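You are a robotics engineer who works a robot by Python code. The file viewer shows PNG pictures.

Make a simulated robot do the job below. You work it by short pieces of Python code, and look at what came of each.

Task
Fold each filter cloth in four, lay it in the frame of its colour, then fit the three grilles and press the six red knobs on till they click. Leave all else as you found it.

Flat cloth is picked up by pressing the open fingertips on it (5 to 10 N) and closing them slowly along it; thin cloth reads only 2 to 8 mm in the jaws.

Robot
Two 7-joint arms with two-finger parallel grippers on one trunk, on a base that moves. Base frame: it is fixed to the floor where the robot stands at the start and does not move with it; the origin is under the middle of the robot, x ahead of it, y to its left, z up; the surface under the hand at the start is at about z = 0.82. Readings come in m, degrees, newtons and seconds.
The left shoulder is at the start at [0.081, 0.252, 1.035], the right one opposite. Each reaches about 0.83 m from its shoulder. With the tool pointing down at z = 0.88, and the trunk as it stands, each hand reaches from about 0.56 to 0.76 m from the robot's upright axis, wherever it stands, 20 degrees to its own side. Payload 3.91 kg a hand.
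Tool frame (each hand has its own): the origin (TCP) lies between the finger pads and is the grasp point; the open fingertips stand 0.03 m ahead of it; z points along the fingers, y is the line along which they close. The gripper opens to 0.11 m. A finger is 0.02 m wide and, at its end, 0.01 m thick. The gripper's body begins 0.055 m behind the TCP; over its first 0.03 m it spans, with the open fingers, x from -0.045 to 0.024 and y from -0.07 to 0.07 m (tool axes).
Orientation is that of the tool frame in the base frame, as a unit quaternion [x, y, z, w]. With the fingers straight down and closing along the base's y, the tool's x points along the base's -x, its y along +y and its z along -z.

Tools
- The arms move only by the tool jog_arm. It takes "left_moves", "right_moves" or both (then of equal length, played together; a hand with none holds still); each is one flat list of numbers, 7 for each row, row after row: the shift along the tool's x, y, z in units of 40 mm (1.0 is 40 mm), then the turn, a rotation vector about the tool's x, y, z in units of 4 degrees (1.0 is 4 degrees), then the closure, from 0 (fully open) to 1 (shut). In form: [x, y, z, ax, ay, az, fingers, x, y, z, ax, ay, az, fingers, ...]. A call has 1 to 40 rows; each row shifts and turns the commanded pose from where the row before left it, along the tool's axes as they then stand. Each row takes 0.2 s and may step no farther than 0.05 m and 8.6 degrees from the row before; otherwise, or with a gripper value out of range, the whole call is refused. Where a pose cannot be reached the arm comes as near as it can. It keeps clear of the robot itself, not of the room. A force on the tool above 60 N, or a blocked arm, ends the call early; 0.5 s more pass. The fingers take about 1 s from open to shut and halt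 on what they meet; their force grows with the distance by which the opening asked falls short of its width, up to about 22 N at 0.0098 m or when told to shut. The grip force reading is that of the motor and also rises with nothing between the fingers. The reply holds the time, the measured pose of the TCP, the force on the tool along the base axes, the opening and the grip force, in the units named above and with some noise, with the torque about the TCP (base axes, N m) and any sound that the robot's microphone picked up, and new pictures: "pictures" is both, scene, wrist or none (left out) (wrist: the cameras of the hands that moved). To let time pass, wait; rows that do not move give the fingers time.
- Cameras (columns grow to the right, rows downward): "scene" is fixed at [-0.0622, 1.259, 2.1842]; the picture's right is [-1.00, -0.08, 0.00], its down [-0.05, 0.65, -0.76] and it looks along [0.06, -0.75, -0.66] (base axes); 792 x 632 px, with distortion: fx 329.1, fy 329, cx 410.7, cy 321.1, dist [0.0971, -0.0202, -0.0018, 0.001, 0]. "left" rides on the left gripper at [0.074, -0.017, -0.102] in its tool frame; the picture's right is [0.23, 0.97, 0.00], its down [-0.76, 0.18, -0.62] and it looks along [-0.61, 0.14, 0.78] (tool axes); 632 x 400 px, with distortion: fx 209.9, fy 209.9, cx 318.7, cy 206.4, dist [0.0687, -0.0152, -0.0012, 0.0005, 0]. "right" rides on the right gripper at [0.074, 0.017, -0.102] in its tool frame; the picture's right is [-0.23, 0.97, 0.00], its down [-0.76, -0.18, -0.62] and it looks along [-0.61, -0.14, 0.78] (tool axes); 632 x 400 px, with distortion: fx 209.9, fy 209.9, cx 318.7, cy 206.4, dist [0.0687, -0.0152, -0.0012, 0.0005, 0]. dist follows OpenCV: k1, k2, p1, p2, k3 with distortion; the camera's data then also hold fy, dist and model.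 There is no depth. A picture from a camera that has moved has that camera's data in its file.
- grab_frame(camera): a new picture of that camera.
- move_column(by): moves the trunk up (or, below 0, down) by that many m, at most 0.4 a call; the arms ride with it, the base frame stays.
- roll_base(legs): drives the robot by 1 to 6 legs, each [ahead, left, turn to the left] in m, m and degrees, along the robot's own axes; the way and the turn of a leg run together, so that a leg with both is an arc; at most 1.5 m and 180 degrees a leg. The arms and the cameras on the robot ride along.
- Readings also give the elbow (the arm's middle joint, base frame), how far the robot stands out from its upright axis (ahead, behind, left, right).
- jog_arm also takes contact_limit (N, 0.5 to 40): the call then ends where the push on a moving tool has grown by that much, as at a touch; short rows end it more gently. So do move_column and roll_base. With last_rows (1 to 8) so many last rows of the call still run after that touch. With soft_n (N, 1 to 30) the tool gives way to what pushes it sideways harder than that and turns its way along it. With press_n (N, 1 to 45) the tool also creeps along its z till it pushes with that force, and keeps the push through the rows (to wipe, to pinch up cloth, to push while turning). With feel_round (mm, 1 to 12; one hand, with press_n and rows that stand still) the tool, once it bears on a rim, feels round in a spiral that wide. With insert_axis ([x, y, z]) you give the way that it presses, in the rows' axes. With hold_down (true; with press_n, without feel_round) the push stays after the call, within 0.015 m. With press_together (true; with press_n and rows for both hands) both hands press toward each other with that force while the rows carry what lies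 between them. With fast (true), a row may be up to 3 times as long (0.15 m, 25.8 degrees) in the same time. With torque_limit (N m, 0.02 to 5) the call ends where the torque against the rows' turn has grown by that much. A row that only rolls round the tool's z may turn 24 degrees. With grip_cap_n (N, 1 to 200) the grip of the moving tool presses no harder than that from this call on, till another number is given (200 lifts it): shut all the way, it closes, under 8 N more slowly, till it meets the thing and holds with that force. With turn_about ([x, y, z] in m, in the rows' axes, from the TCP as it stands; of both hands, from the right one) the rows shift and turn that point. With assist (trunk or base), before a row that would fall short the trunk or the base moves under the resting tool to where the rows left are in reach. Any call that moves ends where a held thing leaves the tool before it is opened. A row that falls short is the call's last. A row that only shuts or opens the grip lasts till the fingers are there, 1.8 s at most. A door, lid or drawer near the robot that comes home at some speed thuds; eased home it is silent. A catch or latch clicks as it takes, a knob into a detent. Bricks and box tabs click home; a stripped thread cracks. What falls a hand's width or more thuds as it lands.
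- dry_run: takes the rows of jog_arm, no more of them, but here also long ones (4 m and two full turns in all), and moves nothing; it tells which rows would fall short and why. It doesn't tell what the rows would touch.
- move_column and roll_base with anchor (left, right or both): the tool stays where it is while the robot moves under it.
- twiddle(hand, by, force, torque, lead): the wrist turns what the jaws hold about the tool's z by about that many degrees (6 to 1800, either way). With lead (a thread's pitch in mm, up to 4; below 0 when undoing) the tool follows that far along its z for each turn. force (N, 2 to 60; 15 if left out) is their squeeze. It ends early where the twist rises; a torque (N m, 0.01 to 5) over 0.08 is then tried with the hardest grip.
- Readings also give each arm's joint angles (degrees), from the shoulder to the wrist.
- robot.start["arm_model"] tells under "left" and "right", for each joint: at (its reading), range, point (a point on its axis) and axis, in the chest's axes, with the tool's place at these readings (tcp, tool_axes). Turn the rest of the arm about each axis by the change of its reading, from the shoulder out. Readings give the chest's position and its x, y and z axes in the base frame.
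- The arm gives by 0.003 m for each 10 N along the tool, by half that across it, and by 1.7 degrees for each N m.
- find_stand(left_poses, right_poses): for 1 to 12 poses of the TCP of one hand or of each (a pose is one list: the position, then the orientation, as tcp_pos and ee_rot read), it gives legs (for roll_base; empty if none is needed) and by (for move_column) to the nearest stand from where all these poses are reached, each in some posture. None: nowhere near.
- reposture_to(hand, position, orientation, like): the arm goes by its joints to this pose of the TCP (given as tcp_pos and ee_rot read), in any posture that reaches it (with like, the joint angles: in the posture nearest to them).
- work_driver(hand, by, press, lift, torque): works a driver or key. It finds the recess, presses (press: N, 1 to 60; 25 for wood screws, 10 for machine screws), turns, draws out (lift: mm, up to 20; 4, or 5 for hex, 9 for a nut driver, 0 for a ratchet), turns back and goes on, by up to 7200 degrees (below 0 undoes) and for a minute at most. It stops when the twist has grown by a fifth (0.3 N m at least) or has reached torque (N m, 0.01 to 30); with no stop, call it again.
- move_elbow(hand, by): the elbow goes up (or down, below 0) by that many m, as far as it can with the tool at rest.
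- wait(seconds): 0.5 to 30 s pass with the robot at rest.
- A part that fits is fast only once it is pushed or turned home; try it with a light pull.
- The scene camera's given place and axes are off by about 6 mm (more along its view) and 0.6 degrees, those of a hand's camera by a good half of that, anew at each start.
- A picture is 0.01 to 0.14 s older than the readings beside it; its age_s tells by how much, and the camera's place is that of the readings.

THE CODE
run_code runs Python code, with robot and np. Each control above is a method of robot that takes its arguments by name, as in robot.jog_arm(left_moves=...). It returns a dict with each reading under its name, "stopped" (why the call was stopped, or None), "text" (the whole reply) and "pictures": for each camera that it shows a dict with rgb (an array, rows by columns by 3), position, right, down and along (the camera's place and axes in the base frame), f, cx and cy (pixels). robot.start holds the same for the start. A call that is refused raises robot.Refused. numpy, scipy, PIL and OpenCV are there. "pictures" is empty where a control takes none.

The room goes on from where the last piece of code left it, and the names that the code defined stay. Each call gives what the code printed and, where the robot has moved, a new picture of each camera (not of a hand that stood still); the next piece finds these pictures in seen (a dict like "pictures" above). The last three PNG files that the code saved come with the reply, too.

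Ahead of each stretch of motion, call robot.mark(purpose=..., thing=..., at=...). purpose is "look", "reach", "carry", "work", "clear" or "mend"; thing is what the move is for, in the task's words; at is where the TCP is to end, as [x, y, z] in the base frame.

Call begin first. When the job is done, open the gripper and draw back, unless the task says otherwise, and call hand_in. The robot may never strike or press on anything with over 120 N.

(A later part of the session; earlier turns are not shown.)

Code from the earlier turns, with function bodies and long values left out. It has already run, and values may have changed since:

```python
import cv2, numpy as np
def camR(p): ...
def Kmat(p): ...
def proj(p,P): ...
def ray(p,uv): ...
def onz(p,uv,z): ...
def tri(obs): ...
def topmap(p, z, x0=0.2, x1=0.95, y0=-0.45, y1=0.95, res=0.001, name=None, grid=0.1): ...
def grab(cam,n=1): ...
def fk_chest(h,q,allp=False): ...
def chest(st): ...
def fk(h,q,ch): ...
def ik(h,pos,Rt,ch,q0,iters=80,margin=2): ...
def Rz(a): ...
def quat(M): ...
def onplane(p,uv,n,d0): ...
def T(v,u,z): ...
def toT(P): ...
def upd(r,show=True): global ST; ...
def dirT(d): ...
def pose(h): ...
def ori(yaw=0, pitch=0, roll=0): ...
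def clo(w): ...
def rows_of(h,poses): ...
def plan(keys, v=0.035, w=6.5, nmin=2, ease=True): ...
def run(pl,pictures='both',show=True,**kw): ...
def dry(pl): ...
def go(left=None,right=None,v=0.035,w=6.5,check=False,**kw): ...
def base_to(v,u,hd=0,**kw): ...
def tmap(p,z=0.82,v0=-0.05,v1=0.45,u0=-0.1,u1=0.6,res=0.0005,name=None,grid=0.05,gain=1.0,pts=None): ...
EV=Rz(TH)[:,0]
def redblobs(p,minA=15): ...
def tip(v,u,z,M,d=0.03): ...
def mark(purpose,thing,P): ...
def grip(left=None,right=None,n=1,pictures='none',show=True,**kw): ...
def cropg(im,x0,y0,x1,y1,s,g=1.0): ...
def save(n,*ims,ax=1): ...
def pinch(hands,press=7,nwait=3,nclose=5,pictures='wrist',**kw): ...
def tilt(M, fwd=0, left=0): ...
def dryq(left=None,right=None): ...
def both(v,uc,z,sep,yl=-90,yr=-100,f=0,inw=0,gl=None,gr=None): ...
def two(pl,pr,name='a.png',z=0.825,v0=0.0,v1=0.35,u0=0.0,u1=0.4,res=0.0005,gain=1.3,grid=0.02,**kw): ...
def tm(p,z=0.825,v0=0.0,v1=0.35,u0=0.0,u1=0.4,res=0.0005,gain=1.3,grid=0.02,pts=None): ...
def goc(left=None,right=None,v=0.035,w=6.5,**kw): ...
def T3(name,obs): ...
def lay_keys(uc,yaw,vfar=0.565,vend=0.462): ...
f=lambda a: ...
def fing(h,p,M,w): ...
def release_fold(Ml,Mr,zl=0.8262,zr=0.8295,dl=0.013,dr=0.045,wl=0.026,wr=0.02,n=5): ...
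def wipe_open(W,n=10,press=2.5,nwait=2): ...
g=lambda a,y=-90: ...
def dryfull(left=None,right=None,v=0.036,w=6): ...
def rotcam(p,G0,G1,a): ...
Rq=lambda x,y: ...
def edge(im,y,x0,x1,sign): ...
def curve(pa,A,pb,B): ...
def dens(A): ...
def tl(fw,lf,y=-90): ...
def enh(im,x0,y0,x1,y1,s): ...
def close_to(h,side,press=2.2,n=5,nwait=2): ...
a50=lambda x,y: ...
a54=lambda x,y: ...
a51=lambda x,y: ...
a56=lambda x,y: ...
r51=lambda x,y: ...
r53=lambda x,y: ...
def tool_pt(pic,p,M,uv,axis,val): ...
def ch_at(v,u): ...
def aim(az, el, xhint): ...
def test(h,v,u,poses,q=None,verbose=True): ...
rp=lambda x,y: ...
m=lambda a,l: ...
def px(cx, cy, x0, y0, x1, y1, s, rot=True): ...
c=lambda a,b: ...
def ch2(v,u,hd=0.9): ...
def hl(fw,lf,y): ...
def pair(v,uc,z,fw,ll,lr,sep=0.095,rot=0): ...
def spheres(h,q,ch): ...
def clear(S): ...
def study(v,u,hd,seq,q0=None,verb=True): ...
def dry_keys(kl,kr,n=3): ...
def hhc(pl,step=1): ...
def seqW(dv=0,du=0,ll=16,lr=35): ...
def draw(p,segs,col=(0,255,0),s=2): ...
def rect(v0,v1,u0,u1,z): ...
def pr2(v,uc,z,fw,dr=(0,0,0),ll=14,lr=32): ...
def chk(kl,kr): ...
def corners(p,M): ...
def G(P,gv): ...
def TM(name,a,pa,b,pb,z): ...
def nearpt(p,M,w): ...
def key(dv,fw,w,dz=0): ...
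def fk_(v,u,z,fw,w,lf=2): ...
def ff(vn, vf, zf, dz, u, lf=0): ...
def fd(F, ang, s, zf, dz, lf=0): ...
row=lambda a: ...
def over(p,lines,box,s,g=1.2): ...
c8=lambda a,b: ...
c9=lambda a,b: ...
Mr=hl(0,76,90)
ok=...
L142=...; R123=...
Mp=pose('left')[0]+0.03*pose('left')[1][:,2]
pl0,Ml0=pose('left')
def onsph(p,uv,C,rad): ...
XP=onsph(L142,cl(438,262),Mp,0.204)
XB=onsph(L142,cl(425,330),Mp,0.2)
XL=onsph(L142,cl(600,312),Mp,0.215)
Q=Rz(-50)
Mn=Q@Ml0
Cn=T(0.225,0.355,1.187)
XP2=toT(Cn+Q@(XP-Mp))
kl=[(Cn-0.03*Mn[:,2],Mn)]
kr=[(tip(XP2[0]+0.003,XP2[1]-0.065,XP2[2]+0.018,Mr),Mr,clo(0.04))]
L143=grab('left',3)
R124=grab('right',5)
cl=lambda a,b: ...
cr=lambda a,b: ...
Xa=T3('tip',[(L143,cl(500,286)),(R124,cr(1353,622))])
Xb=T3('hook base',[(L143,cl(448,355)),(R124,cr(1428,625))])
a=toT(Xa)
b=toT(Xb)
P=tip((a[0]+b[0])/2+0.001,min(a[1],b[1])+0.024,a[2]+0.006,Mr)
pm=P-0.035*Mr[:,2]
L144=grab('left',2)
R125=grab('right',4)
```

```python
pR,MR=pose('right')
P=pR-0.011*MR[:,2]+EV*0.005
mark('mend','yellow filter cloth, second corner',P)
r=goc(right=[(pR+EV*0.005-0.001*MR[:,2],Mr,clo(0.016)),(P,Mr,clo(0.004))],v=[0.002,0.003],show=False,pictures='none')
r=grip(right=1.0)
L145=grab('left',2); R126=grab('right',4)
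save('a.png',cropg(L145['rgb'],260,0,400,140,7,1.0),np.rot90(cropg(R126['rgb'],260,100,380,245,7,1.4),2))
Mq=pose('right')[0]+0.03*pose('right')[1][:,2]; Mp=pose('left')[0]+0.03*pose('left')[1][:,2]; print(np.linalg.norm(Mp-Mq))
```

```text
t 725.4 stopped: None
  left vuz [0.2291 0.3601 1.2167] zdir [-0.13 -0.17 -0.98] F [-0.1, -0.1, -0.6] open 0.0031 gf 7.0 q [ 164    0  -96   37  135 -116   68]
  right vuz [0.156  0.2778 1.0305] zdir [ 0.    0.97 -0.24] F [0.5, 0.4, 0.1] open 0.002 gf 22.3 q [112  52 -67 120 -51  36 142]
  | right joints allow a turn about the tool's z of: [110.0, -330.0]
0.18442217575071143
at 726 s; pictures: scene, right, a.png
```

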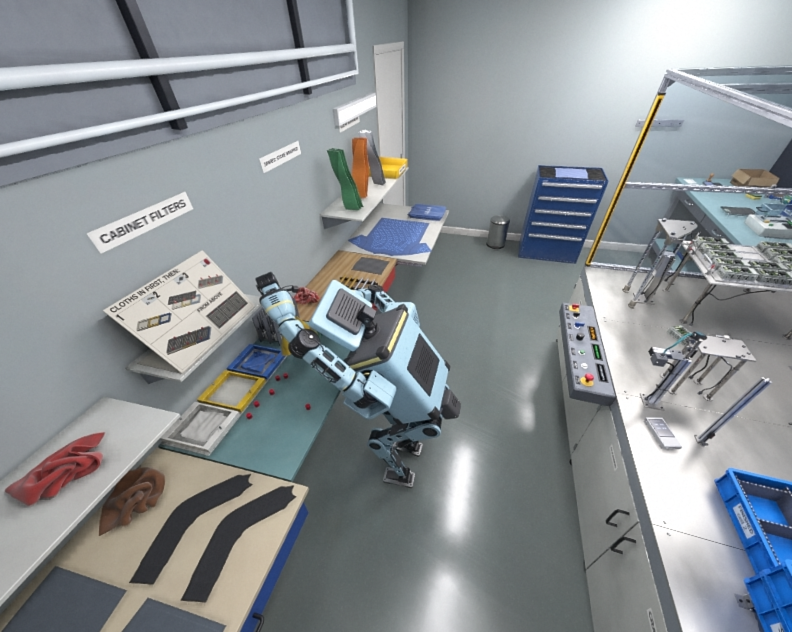

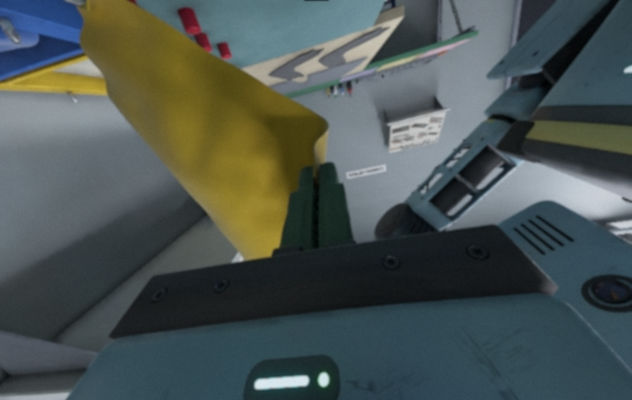

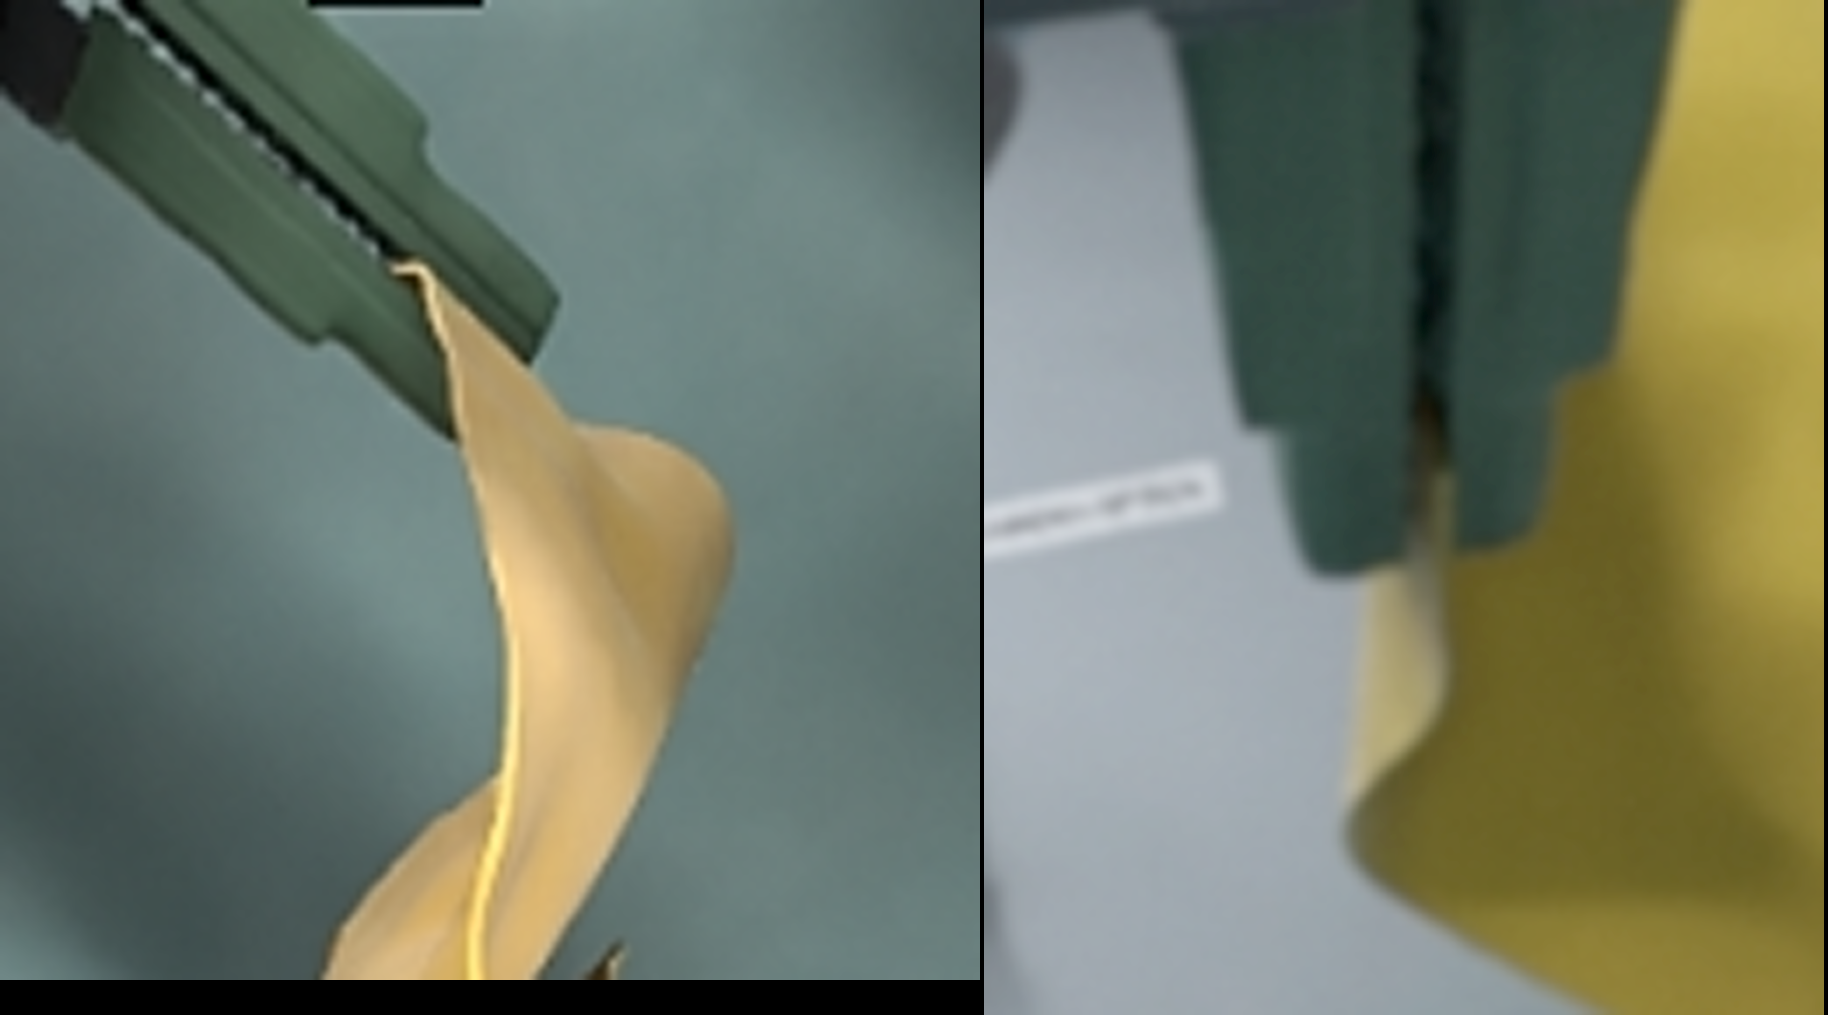

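```python
sp=0.183; UL=0.345
def two_(v,z,fl,ll,lr,fr=0,ul=None,yl=0,yr=100,dz=0.0):
    ul=UL if ul is None else ul
    A=tilt(ori(yl),fl,-ll); B=tilt(ori(yr),fr,lr)
    return (tip(v,ul,z,A),A),(tip(v,ul-sp,z+dz,B),B)
for v0,fl in[(0.10,-20),(0.115,-20),(0.13,-20),(0.145,-15)]:
    a1=tilt(ori(14),-10,-13); a2=tilt(ori(6),-15,-18); b1=tilt(ori(92),0,60); b2=tilt(ori(96),0,40)
    E=two_(v0,1.095,fl,24,22,fr=-4)
    Lk=[(tip(0.195,0.355,1.175,a1),a1),(tip(v0+0.04,0.35,1.14,a2),a2),E[0]]
    Rk2=[(tip(0.145,0.245,1.04,b1),b1),(tip(v0+0.02,0.19,1.065,b2),b2),E[1]]
    seq2=[two_(v0+0.012,1.072,fl,22,21,fr=-3),two_(v0+0.05,1.042,fl,18,18),two_(v0+0.11,0.99,-15,13,13),two_(v0+0.17,0.933,-8,7,7),two_(v0+0.205,0.897,-4,4,5)]
    t=dryfull(left=Lk+[s[0] for s in seq2],right=Rk2+[s[1] for s in seq2],v=0.025); print(v0,t[0],t[1][:140])
    if t[1].startswith('every'): break
pl=plan({'left':Lk,'right':Rk2},0.02,6)
print([round(float(np.linalg.norm(a[0]+0.03*a[1][:,2]-b[0]-0.03*b[1][:,2])),3) for a,b in zip(pl['left'],pl['right'])])
print(chk(Lk+[s[0] for s in seq2],Rk2+[s[1] for s in seq2]))
```

```text
0.1 23 every row is in reach
[0.184, 0.183, 0.182, 0.181, 0.18, 0.179, 0.178, 0.178, 0.178, 0.18, 0.182, 0.183]
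((0.054, 'shelf0'), (0.056, 'rack10'), 0.078)
at 726 s; pictures: scene
```

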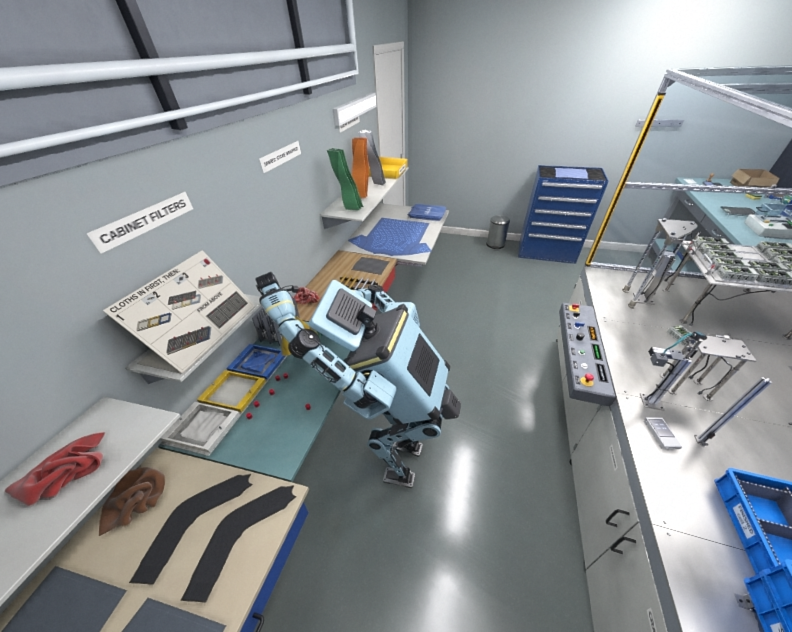

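```python
mark('mend','yellow filter cloth, spread it',Lk[-1][0])
r=goc(left=Lk,right=Rk2,v=0.017,w=5)
upd(robot.wait(seconds=1.0),False)
L146=grab('left',2);R127=grab('right',4);S7=grab('scene',4)
save('a.png',np.rot90(cropg(L146['rgb'],60,0,460,260,2.6,1.1),2),np.rot90(cropg(R127['rgb'],220,0,420,250,3,1.1),2))
save('b.png',cropg(S7['rgb'],280,300,380,410,8))
```

```text
t 728.8 stopped: None
  left vuz [0.1098 0.357  1.1196] zdir [-0.33 -0.4  -0.85] F [-0.5, -0.8, -0.4] open 0.0031 gf 6.8 q [147  26 -77  93 139 -92  79]
  right vuz [0.1012 0.1515 1.1227] zdir [-0.07  0.37 -0.93] F [0.6, 0.8, 0.2] open 0.002 gf 22.1 q [147  49 -69 109 -49 100 155]
  | left joints allow a turn about the tool's z of: [270.0, -110.0]
  | right joints allow a turn about the tool's z of: [20.0, -340.0]
at 730 s; pictures: scene, right, left, a.png, b.png
```

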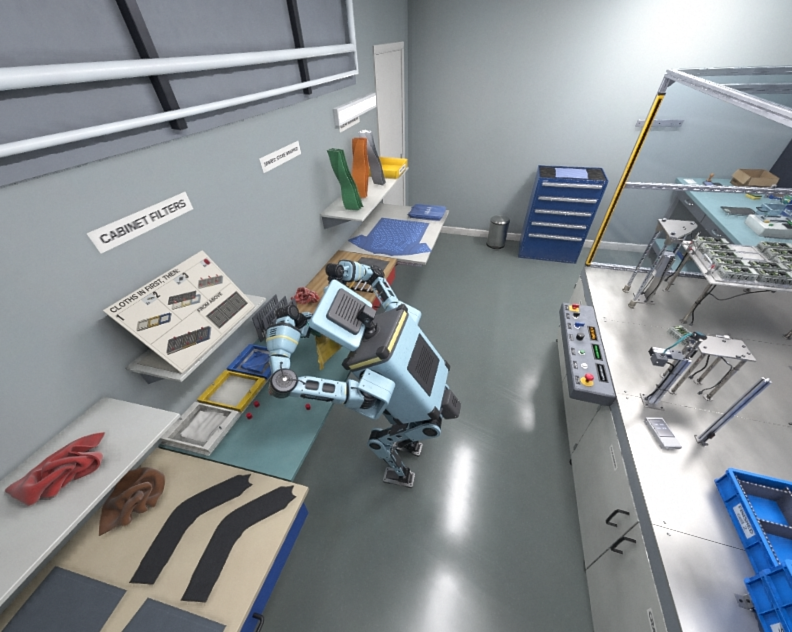

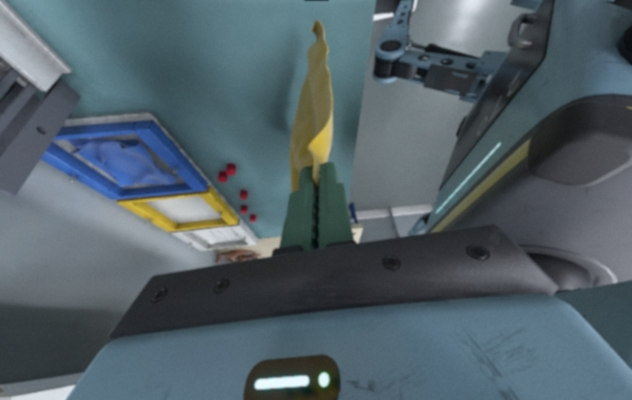

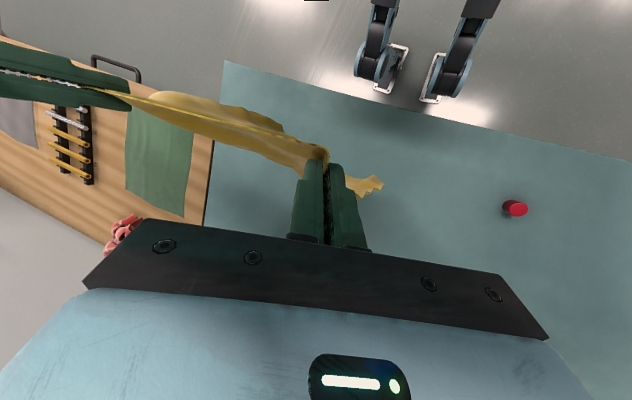

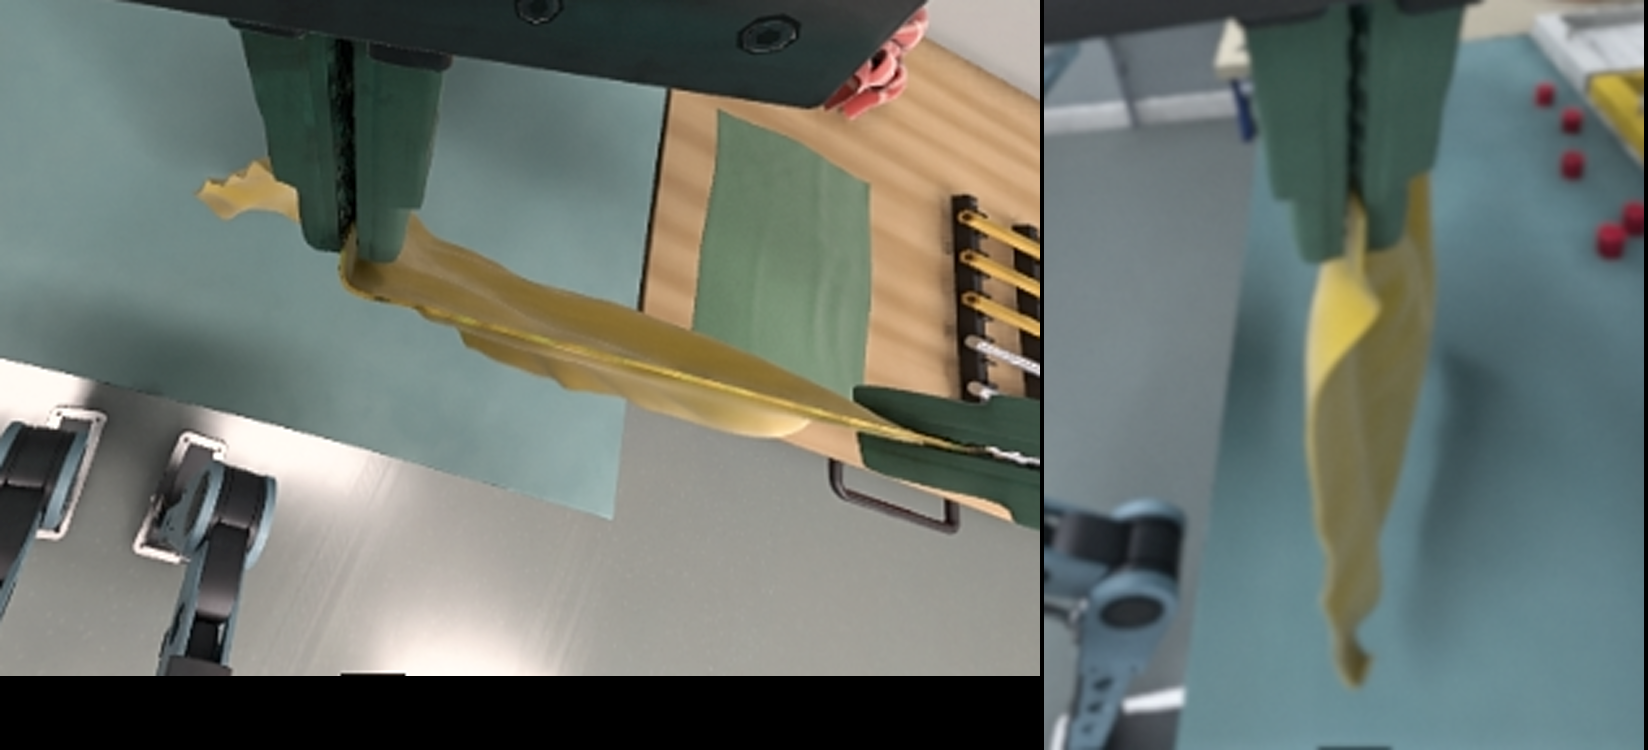

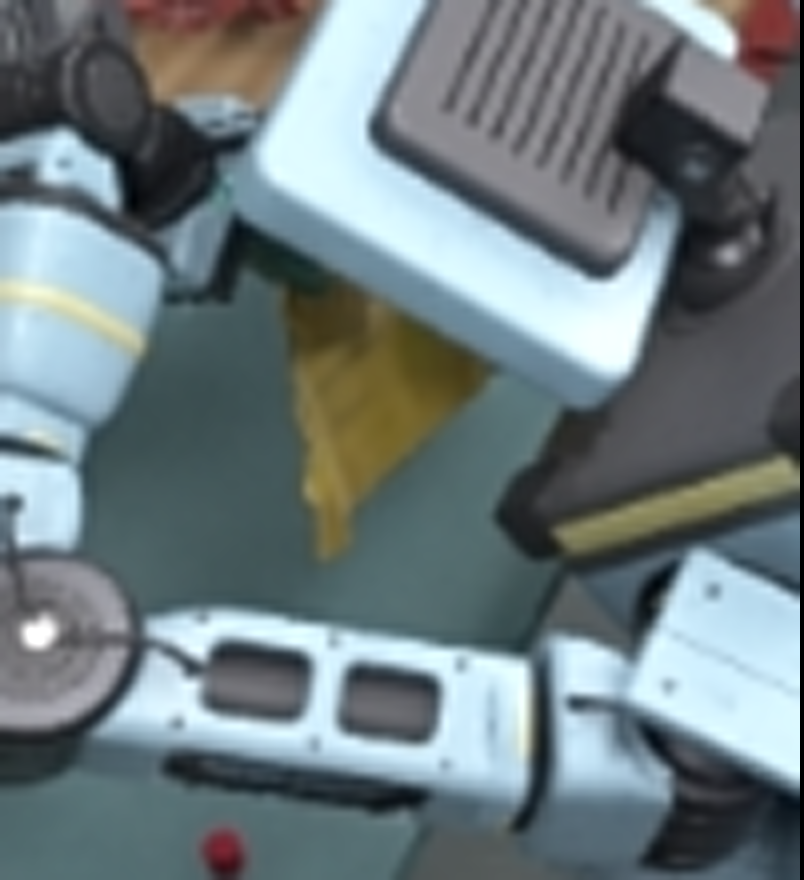

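```python
mark('work','yellow filter cloth, lay it flat for the first fold',seq2[-1][0][0])
r=goc(left=[s[0] for s in seq2],right=[s[1] for s in seq2],v=0.02)
L147=grab('left',3);R128=grab('right',5);S8=grab('scene',5)
two(L147,R128,v1=0.38,u0=0.06,u1=0.46,gain=1.0)
save('b.png',cropg(S8['rgb'],275,300,375,400,8),np.rot90(cropg(L147['rgb'],100,0,500,260,2.6,1.1),2))
```

```text
t 733.9 stopped: None
  left vuz [0.3068 0.3466 0.9263] zdir [-0.07 -0.06 -1.  ] F [0.2, -0.1, -0.6] open 0.0031 gf 7.2 q [136   6 -96  60 108 -92  53]
  right vuz [0.3051 0.1594 0.9277] zdir [ 0.    0.09 -1.  ] F [0.6, -0.1, 0.1] open 0.002 gf 22.1 q [131  31 -87  80 -82  94 130]
  | left joints allow a turn about the tool's z of: [220.0, -120.0]
  | right joints allow a turn about the tool's z of: [40.0, -300.0]
at 734 s; pictures: scene, right, left, a.png, b.png
```

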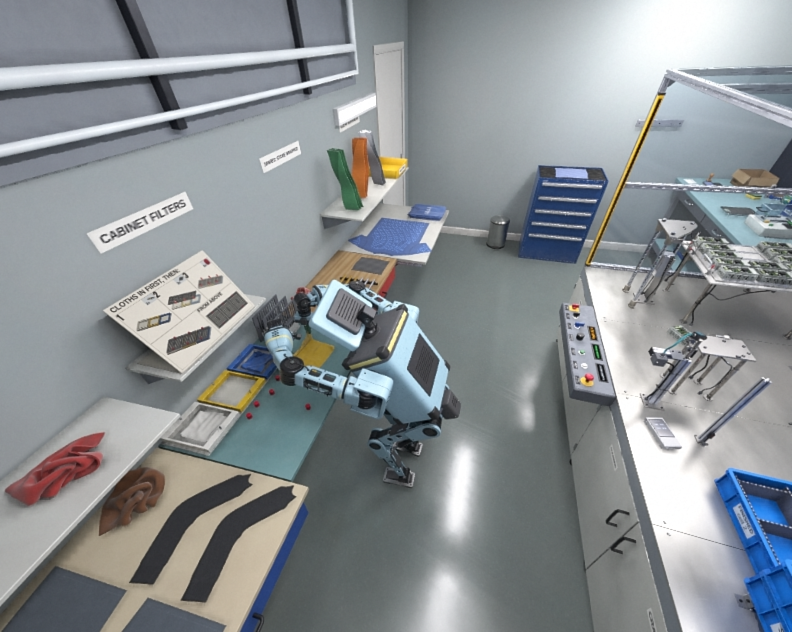

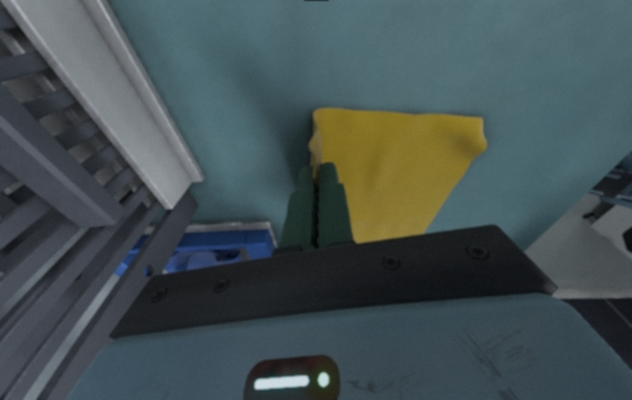

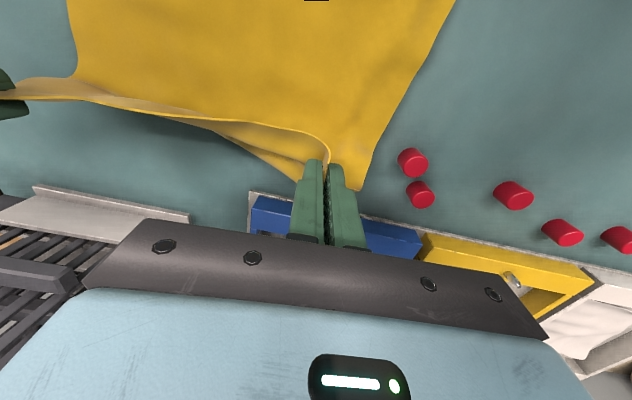

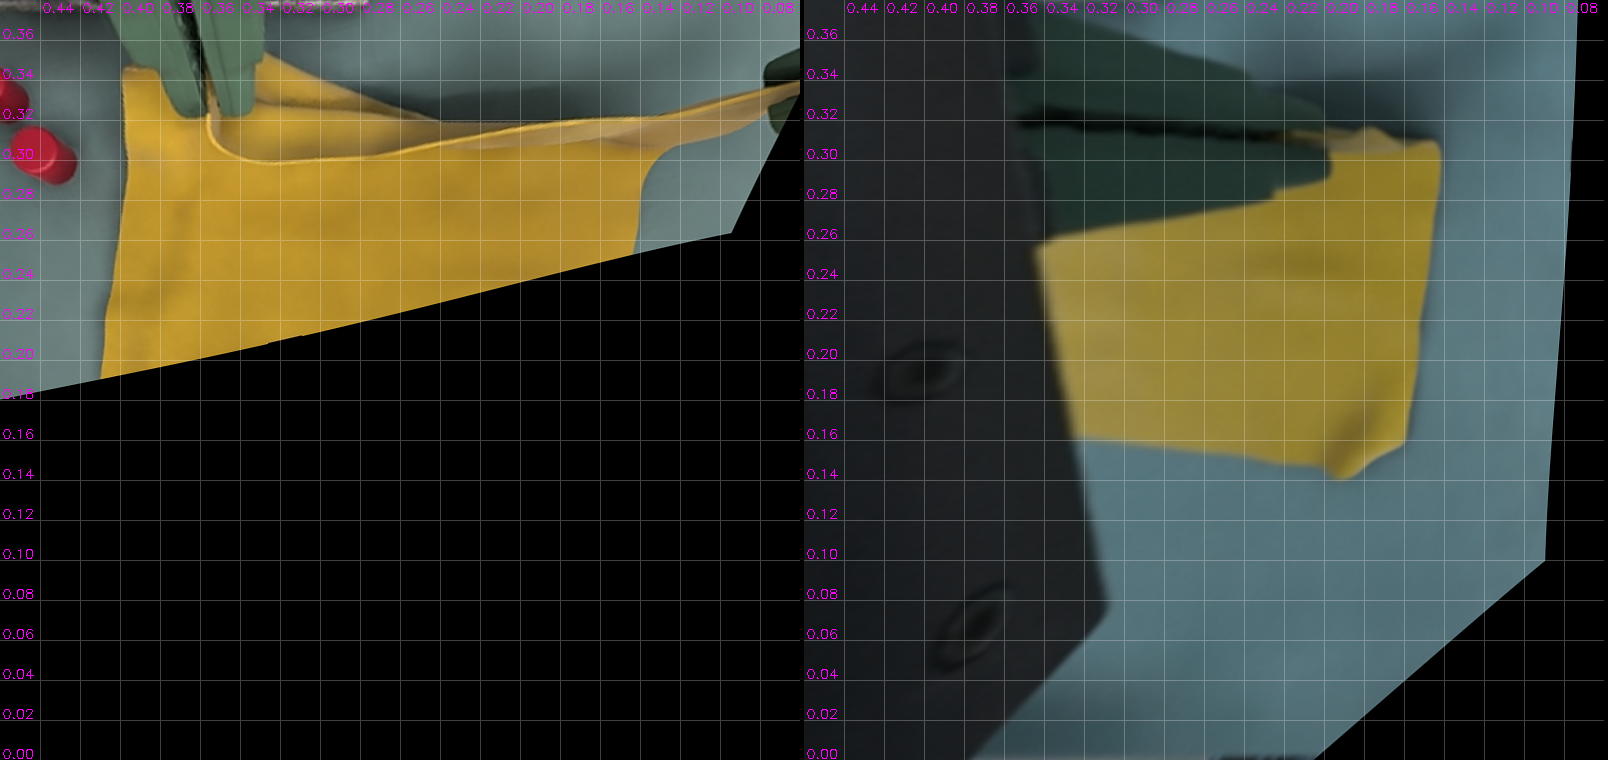

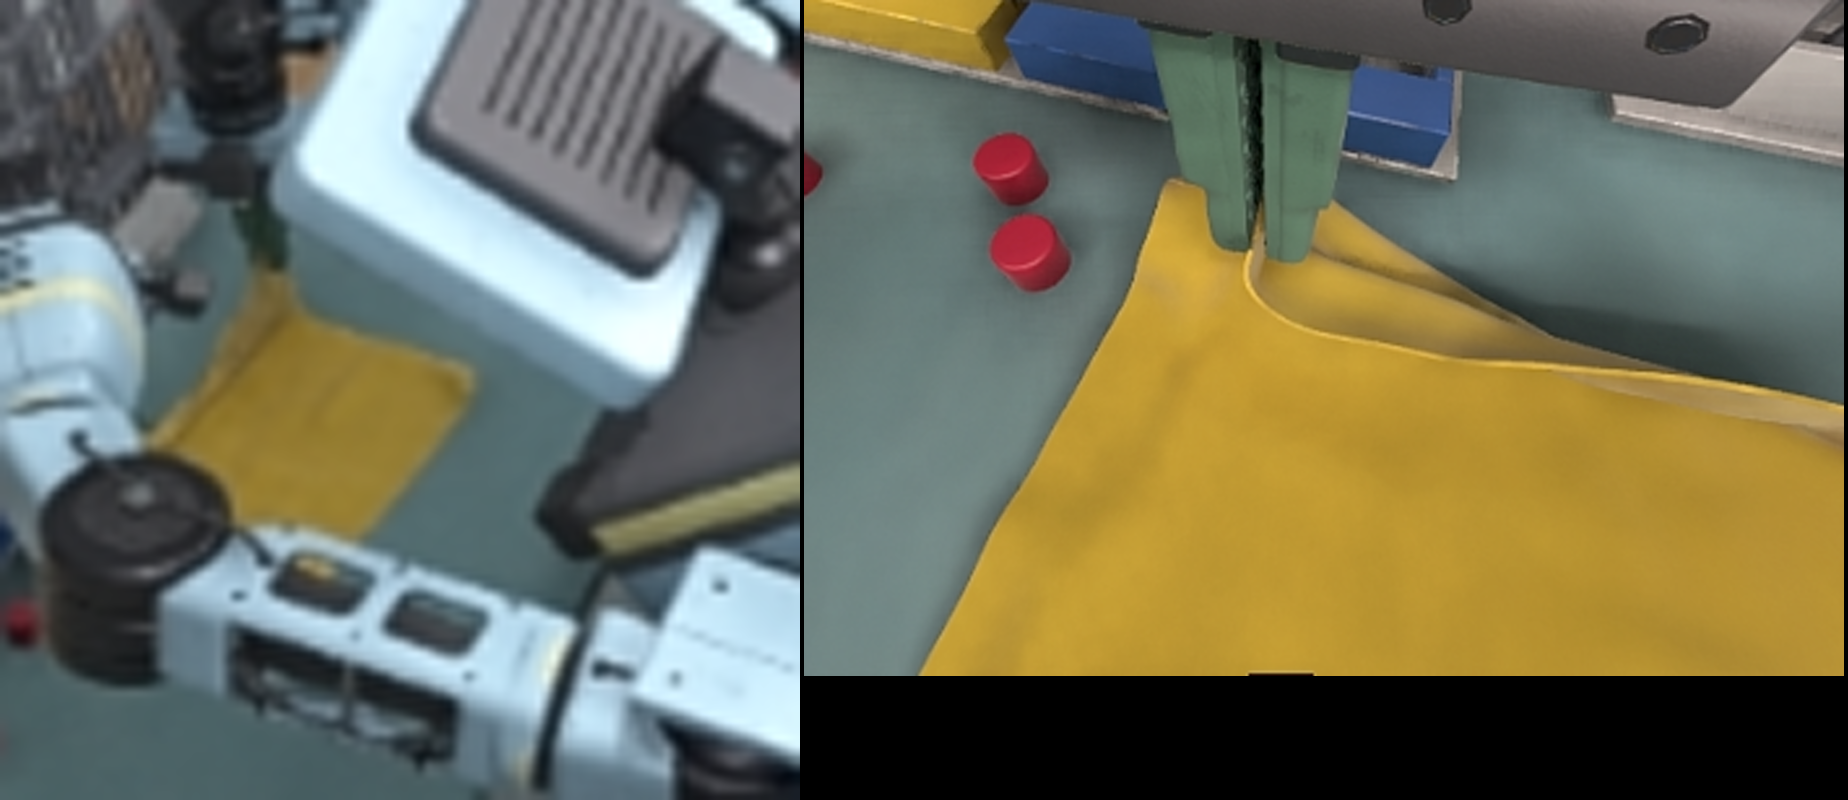

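```python
def Lp(v,u,z,fw=0,lf=0,y=-7): A=tilt(ori(y),fw,lf); return (tip(v,u,z,A),A)
def Rp(v,u,z,fw,lf=5,y=93): A=tilt(ori(y),fw,lf); return (tip(v,u,z,A),A)
kl=[Lp(0.288,0.347,0.924,-3,-3,-2),Lp(0.252,0.35,0.918,-2,-2,-5),Lp(0.205,0.353,0.878,0,0)]
kr=[Rp(0.28,0.165,0.922,4,5,98),Rp(0.24,0.168,0.915,8,5,95),Rp(0.192,0.171,0.874,12)]
kl2=[Lp(0.186,0.354,0.848),Lp(0.184,0.354,0.838)]; kr2=[Rp(0.170,0.172,0.846,16),Rp(0.1675,0.172,0.836,18)]
print(dryfull(left=kl+kl2,right=kr+kr2,v=0.02))
mark('work','yellow filter cloth, first fold',kl2[-1][0])
r=goc(left=kl,right=kr,v=0.02)
L148=grab('left',3);R129=grab('right',5)
two(L148,R129,v0=0.10,v1=0.34,u0=0.10,u1=0.46,gain=1.0,z=0.826)
save('b.png',np.rot90(cropg(L148['rgb'],200,0,460,250,3.5,1.0),2),np.rot90(cropg(R129['rgb'],200,20,460,230,3.5,1.0),2))
```

```text
(12, 'every row is in reach')
t 736.2 stopped: None
  left vuz [0.2053 0.3538 0.9086] zdir [-0.   -0.01 -1.  ] F [-0.2, -0.2, -0.7] open 0.0031 gf 6.7 q [139  17 -98  94 104 -86  68]
  right vuz [0.1859 0.1689 0.9033] zdir [ 0.21  0.09 -0.97] F [0.5, 0.1, 0.1] open 0.002 gf 21.9 q [132  45 -89 120 -92  85 163]
  | left joints allow a turn about the tool's z of: [240.0, -120.0]
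  | right joints allow a turn about the tool's z of: [10.0, -330.0]
at 736 s; pictures: scene, right, left, a.png, b.png
```

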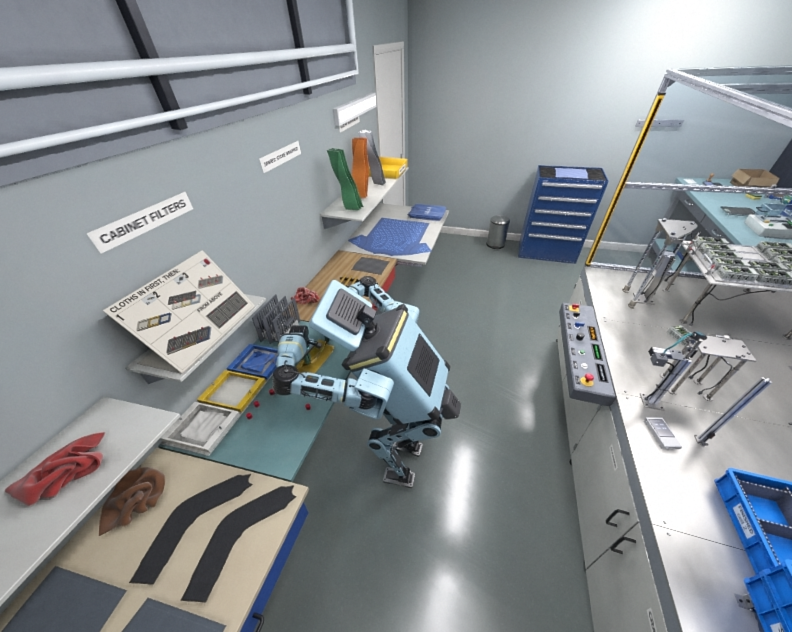

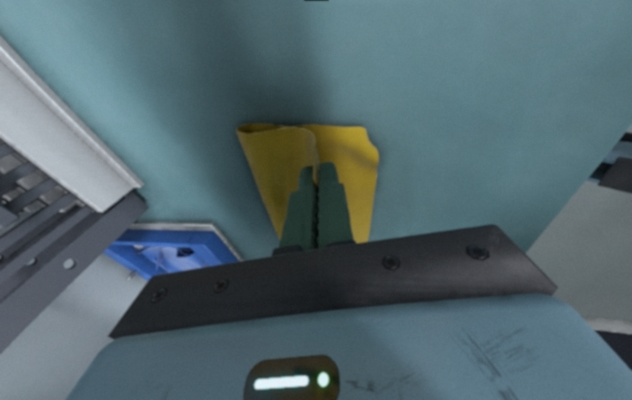

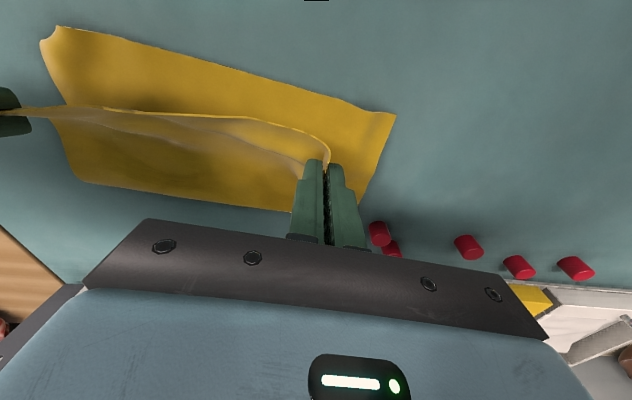

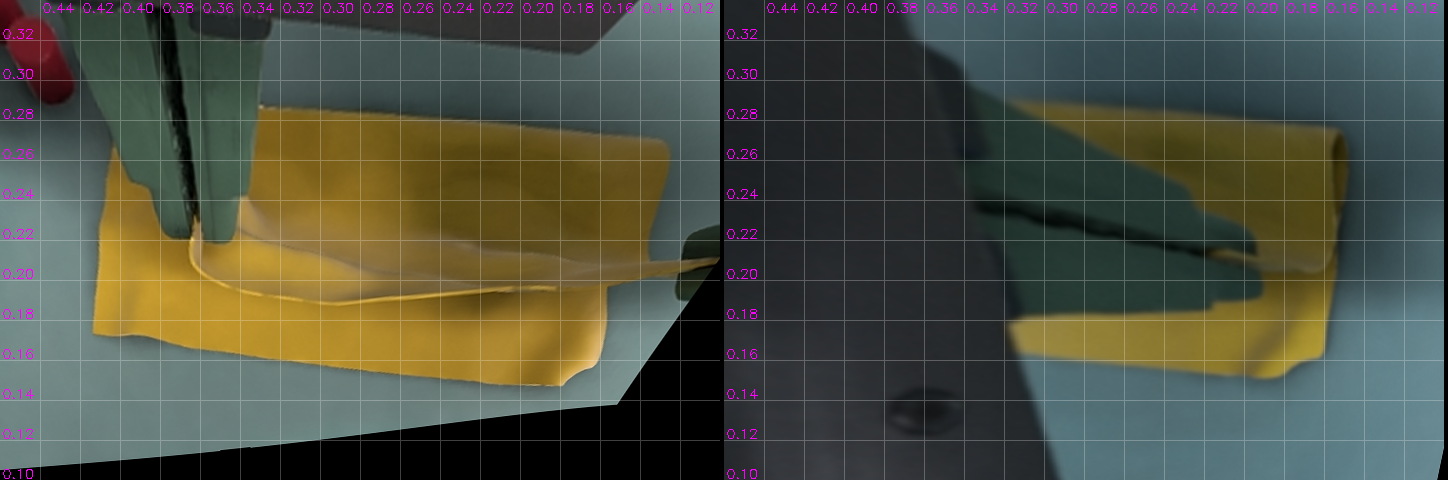

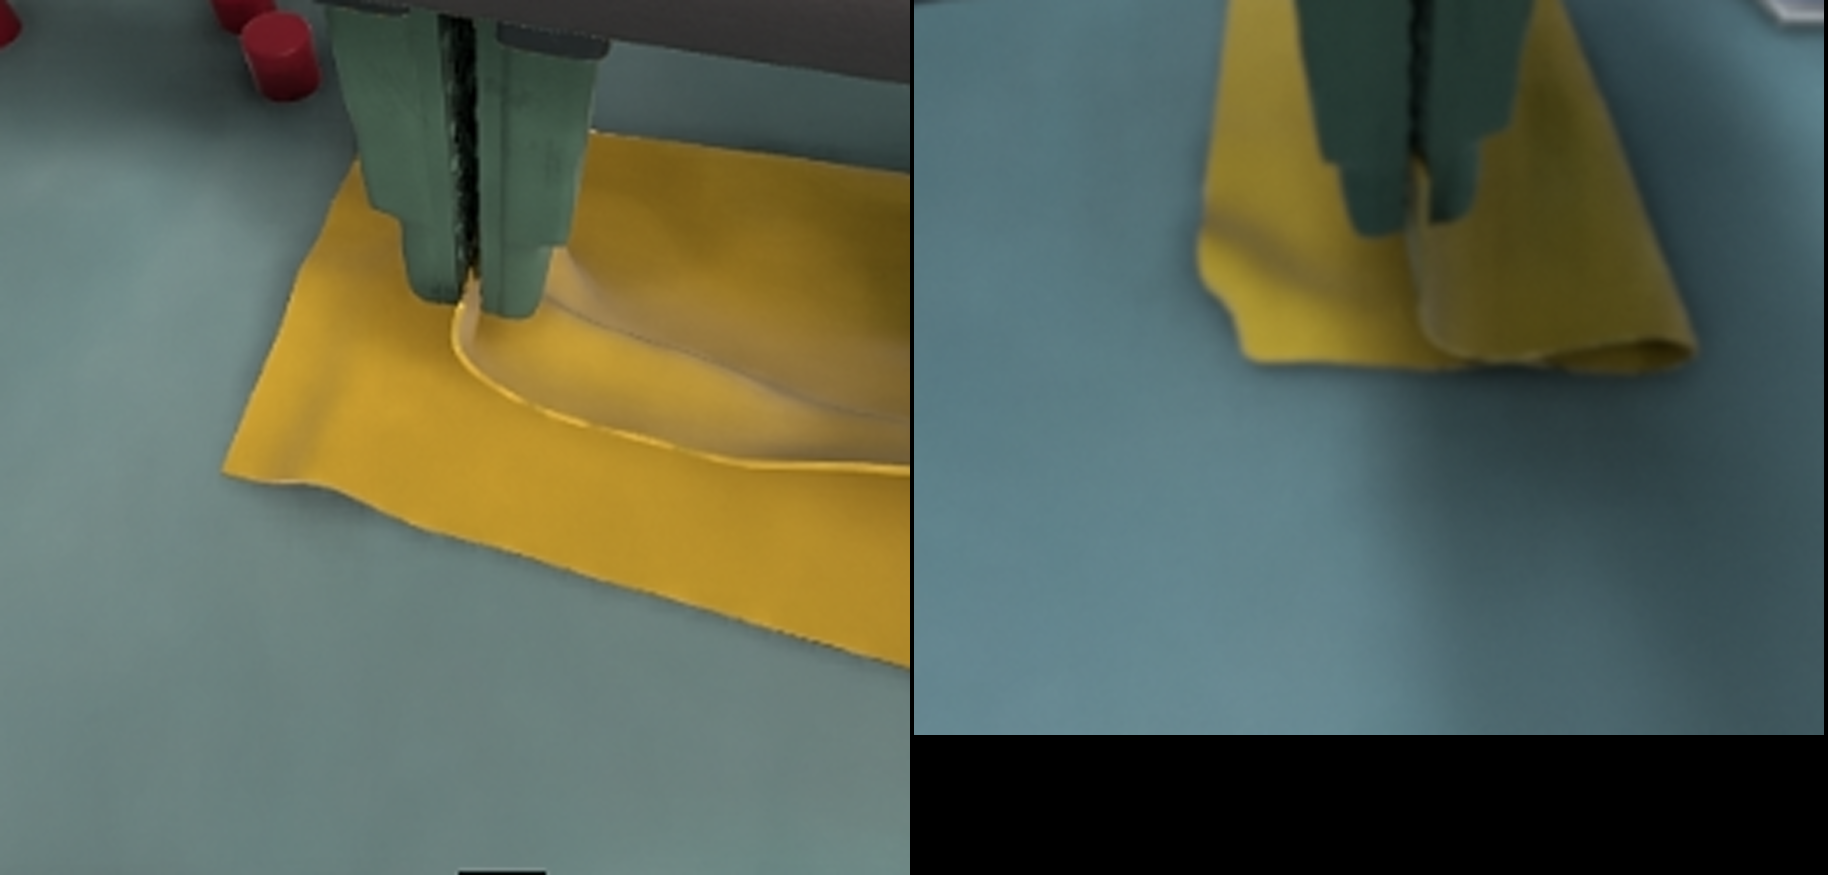

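```python
kl2=[Lp(0.186,0.355,0.849),Lp(0.184,0.355,0.838)]; kr2=[Rp(0.173,0.172,0.846,16),Rp(0.1705,0.172,0.836,18)]
mark('work','yellow filter cloth, first fold',kl2[-1][0])
r=goc(left=kl2,right=kr2,v=[0.014,0.007])
L149=grab('left',3);R130=grab('right',5)
two(L149,R130,v0=0.10,v1=0.34,u0=0.10,u1=0.46,gain=1.0,z=0.828)
save('b.png',np.rot90(cropg(L149['rgb'],200,40,460,250,3.5,1.0),2),np.rot90(cropg(R130['rgb'],200,60,460,250,3.5,1.0),2))
```

```text
t 738.1 stopped: None
  left vuz [0.1845 0.3551 0.8681] zdir [-0.  0. -1.] F [-0.2, -0.3, -0.3] open 0.0031 gf 6.0 q [ 137   17 -101  100  102  -82   73]
  right vuz [0.1613 0.1694 0.8643] zdir [ 0.3   0.08 -0.95] F [0.1, 0.0, 0.3] open 0.002 gf 22.1 q [ 129   47  -92  130 -104   82  172]
  | left joints allow a turn about the tool's z of: [240.0, -100.0]
  | right joints allow a turn about the tool's z of: [0.0, -350.0]
at 738 s; pictures: scene, right, left, a.png, b.png
```

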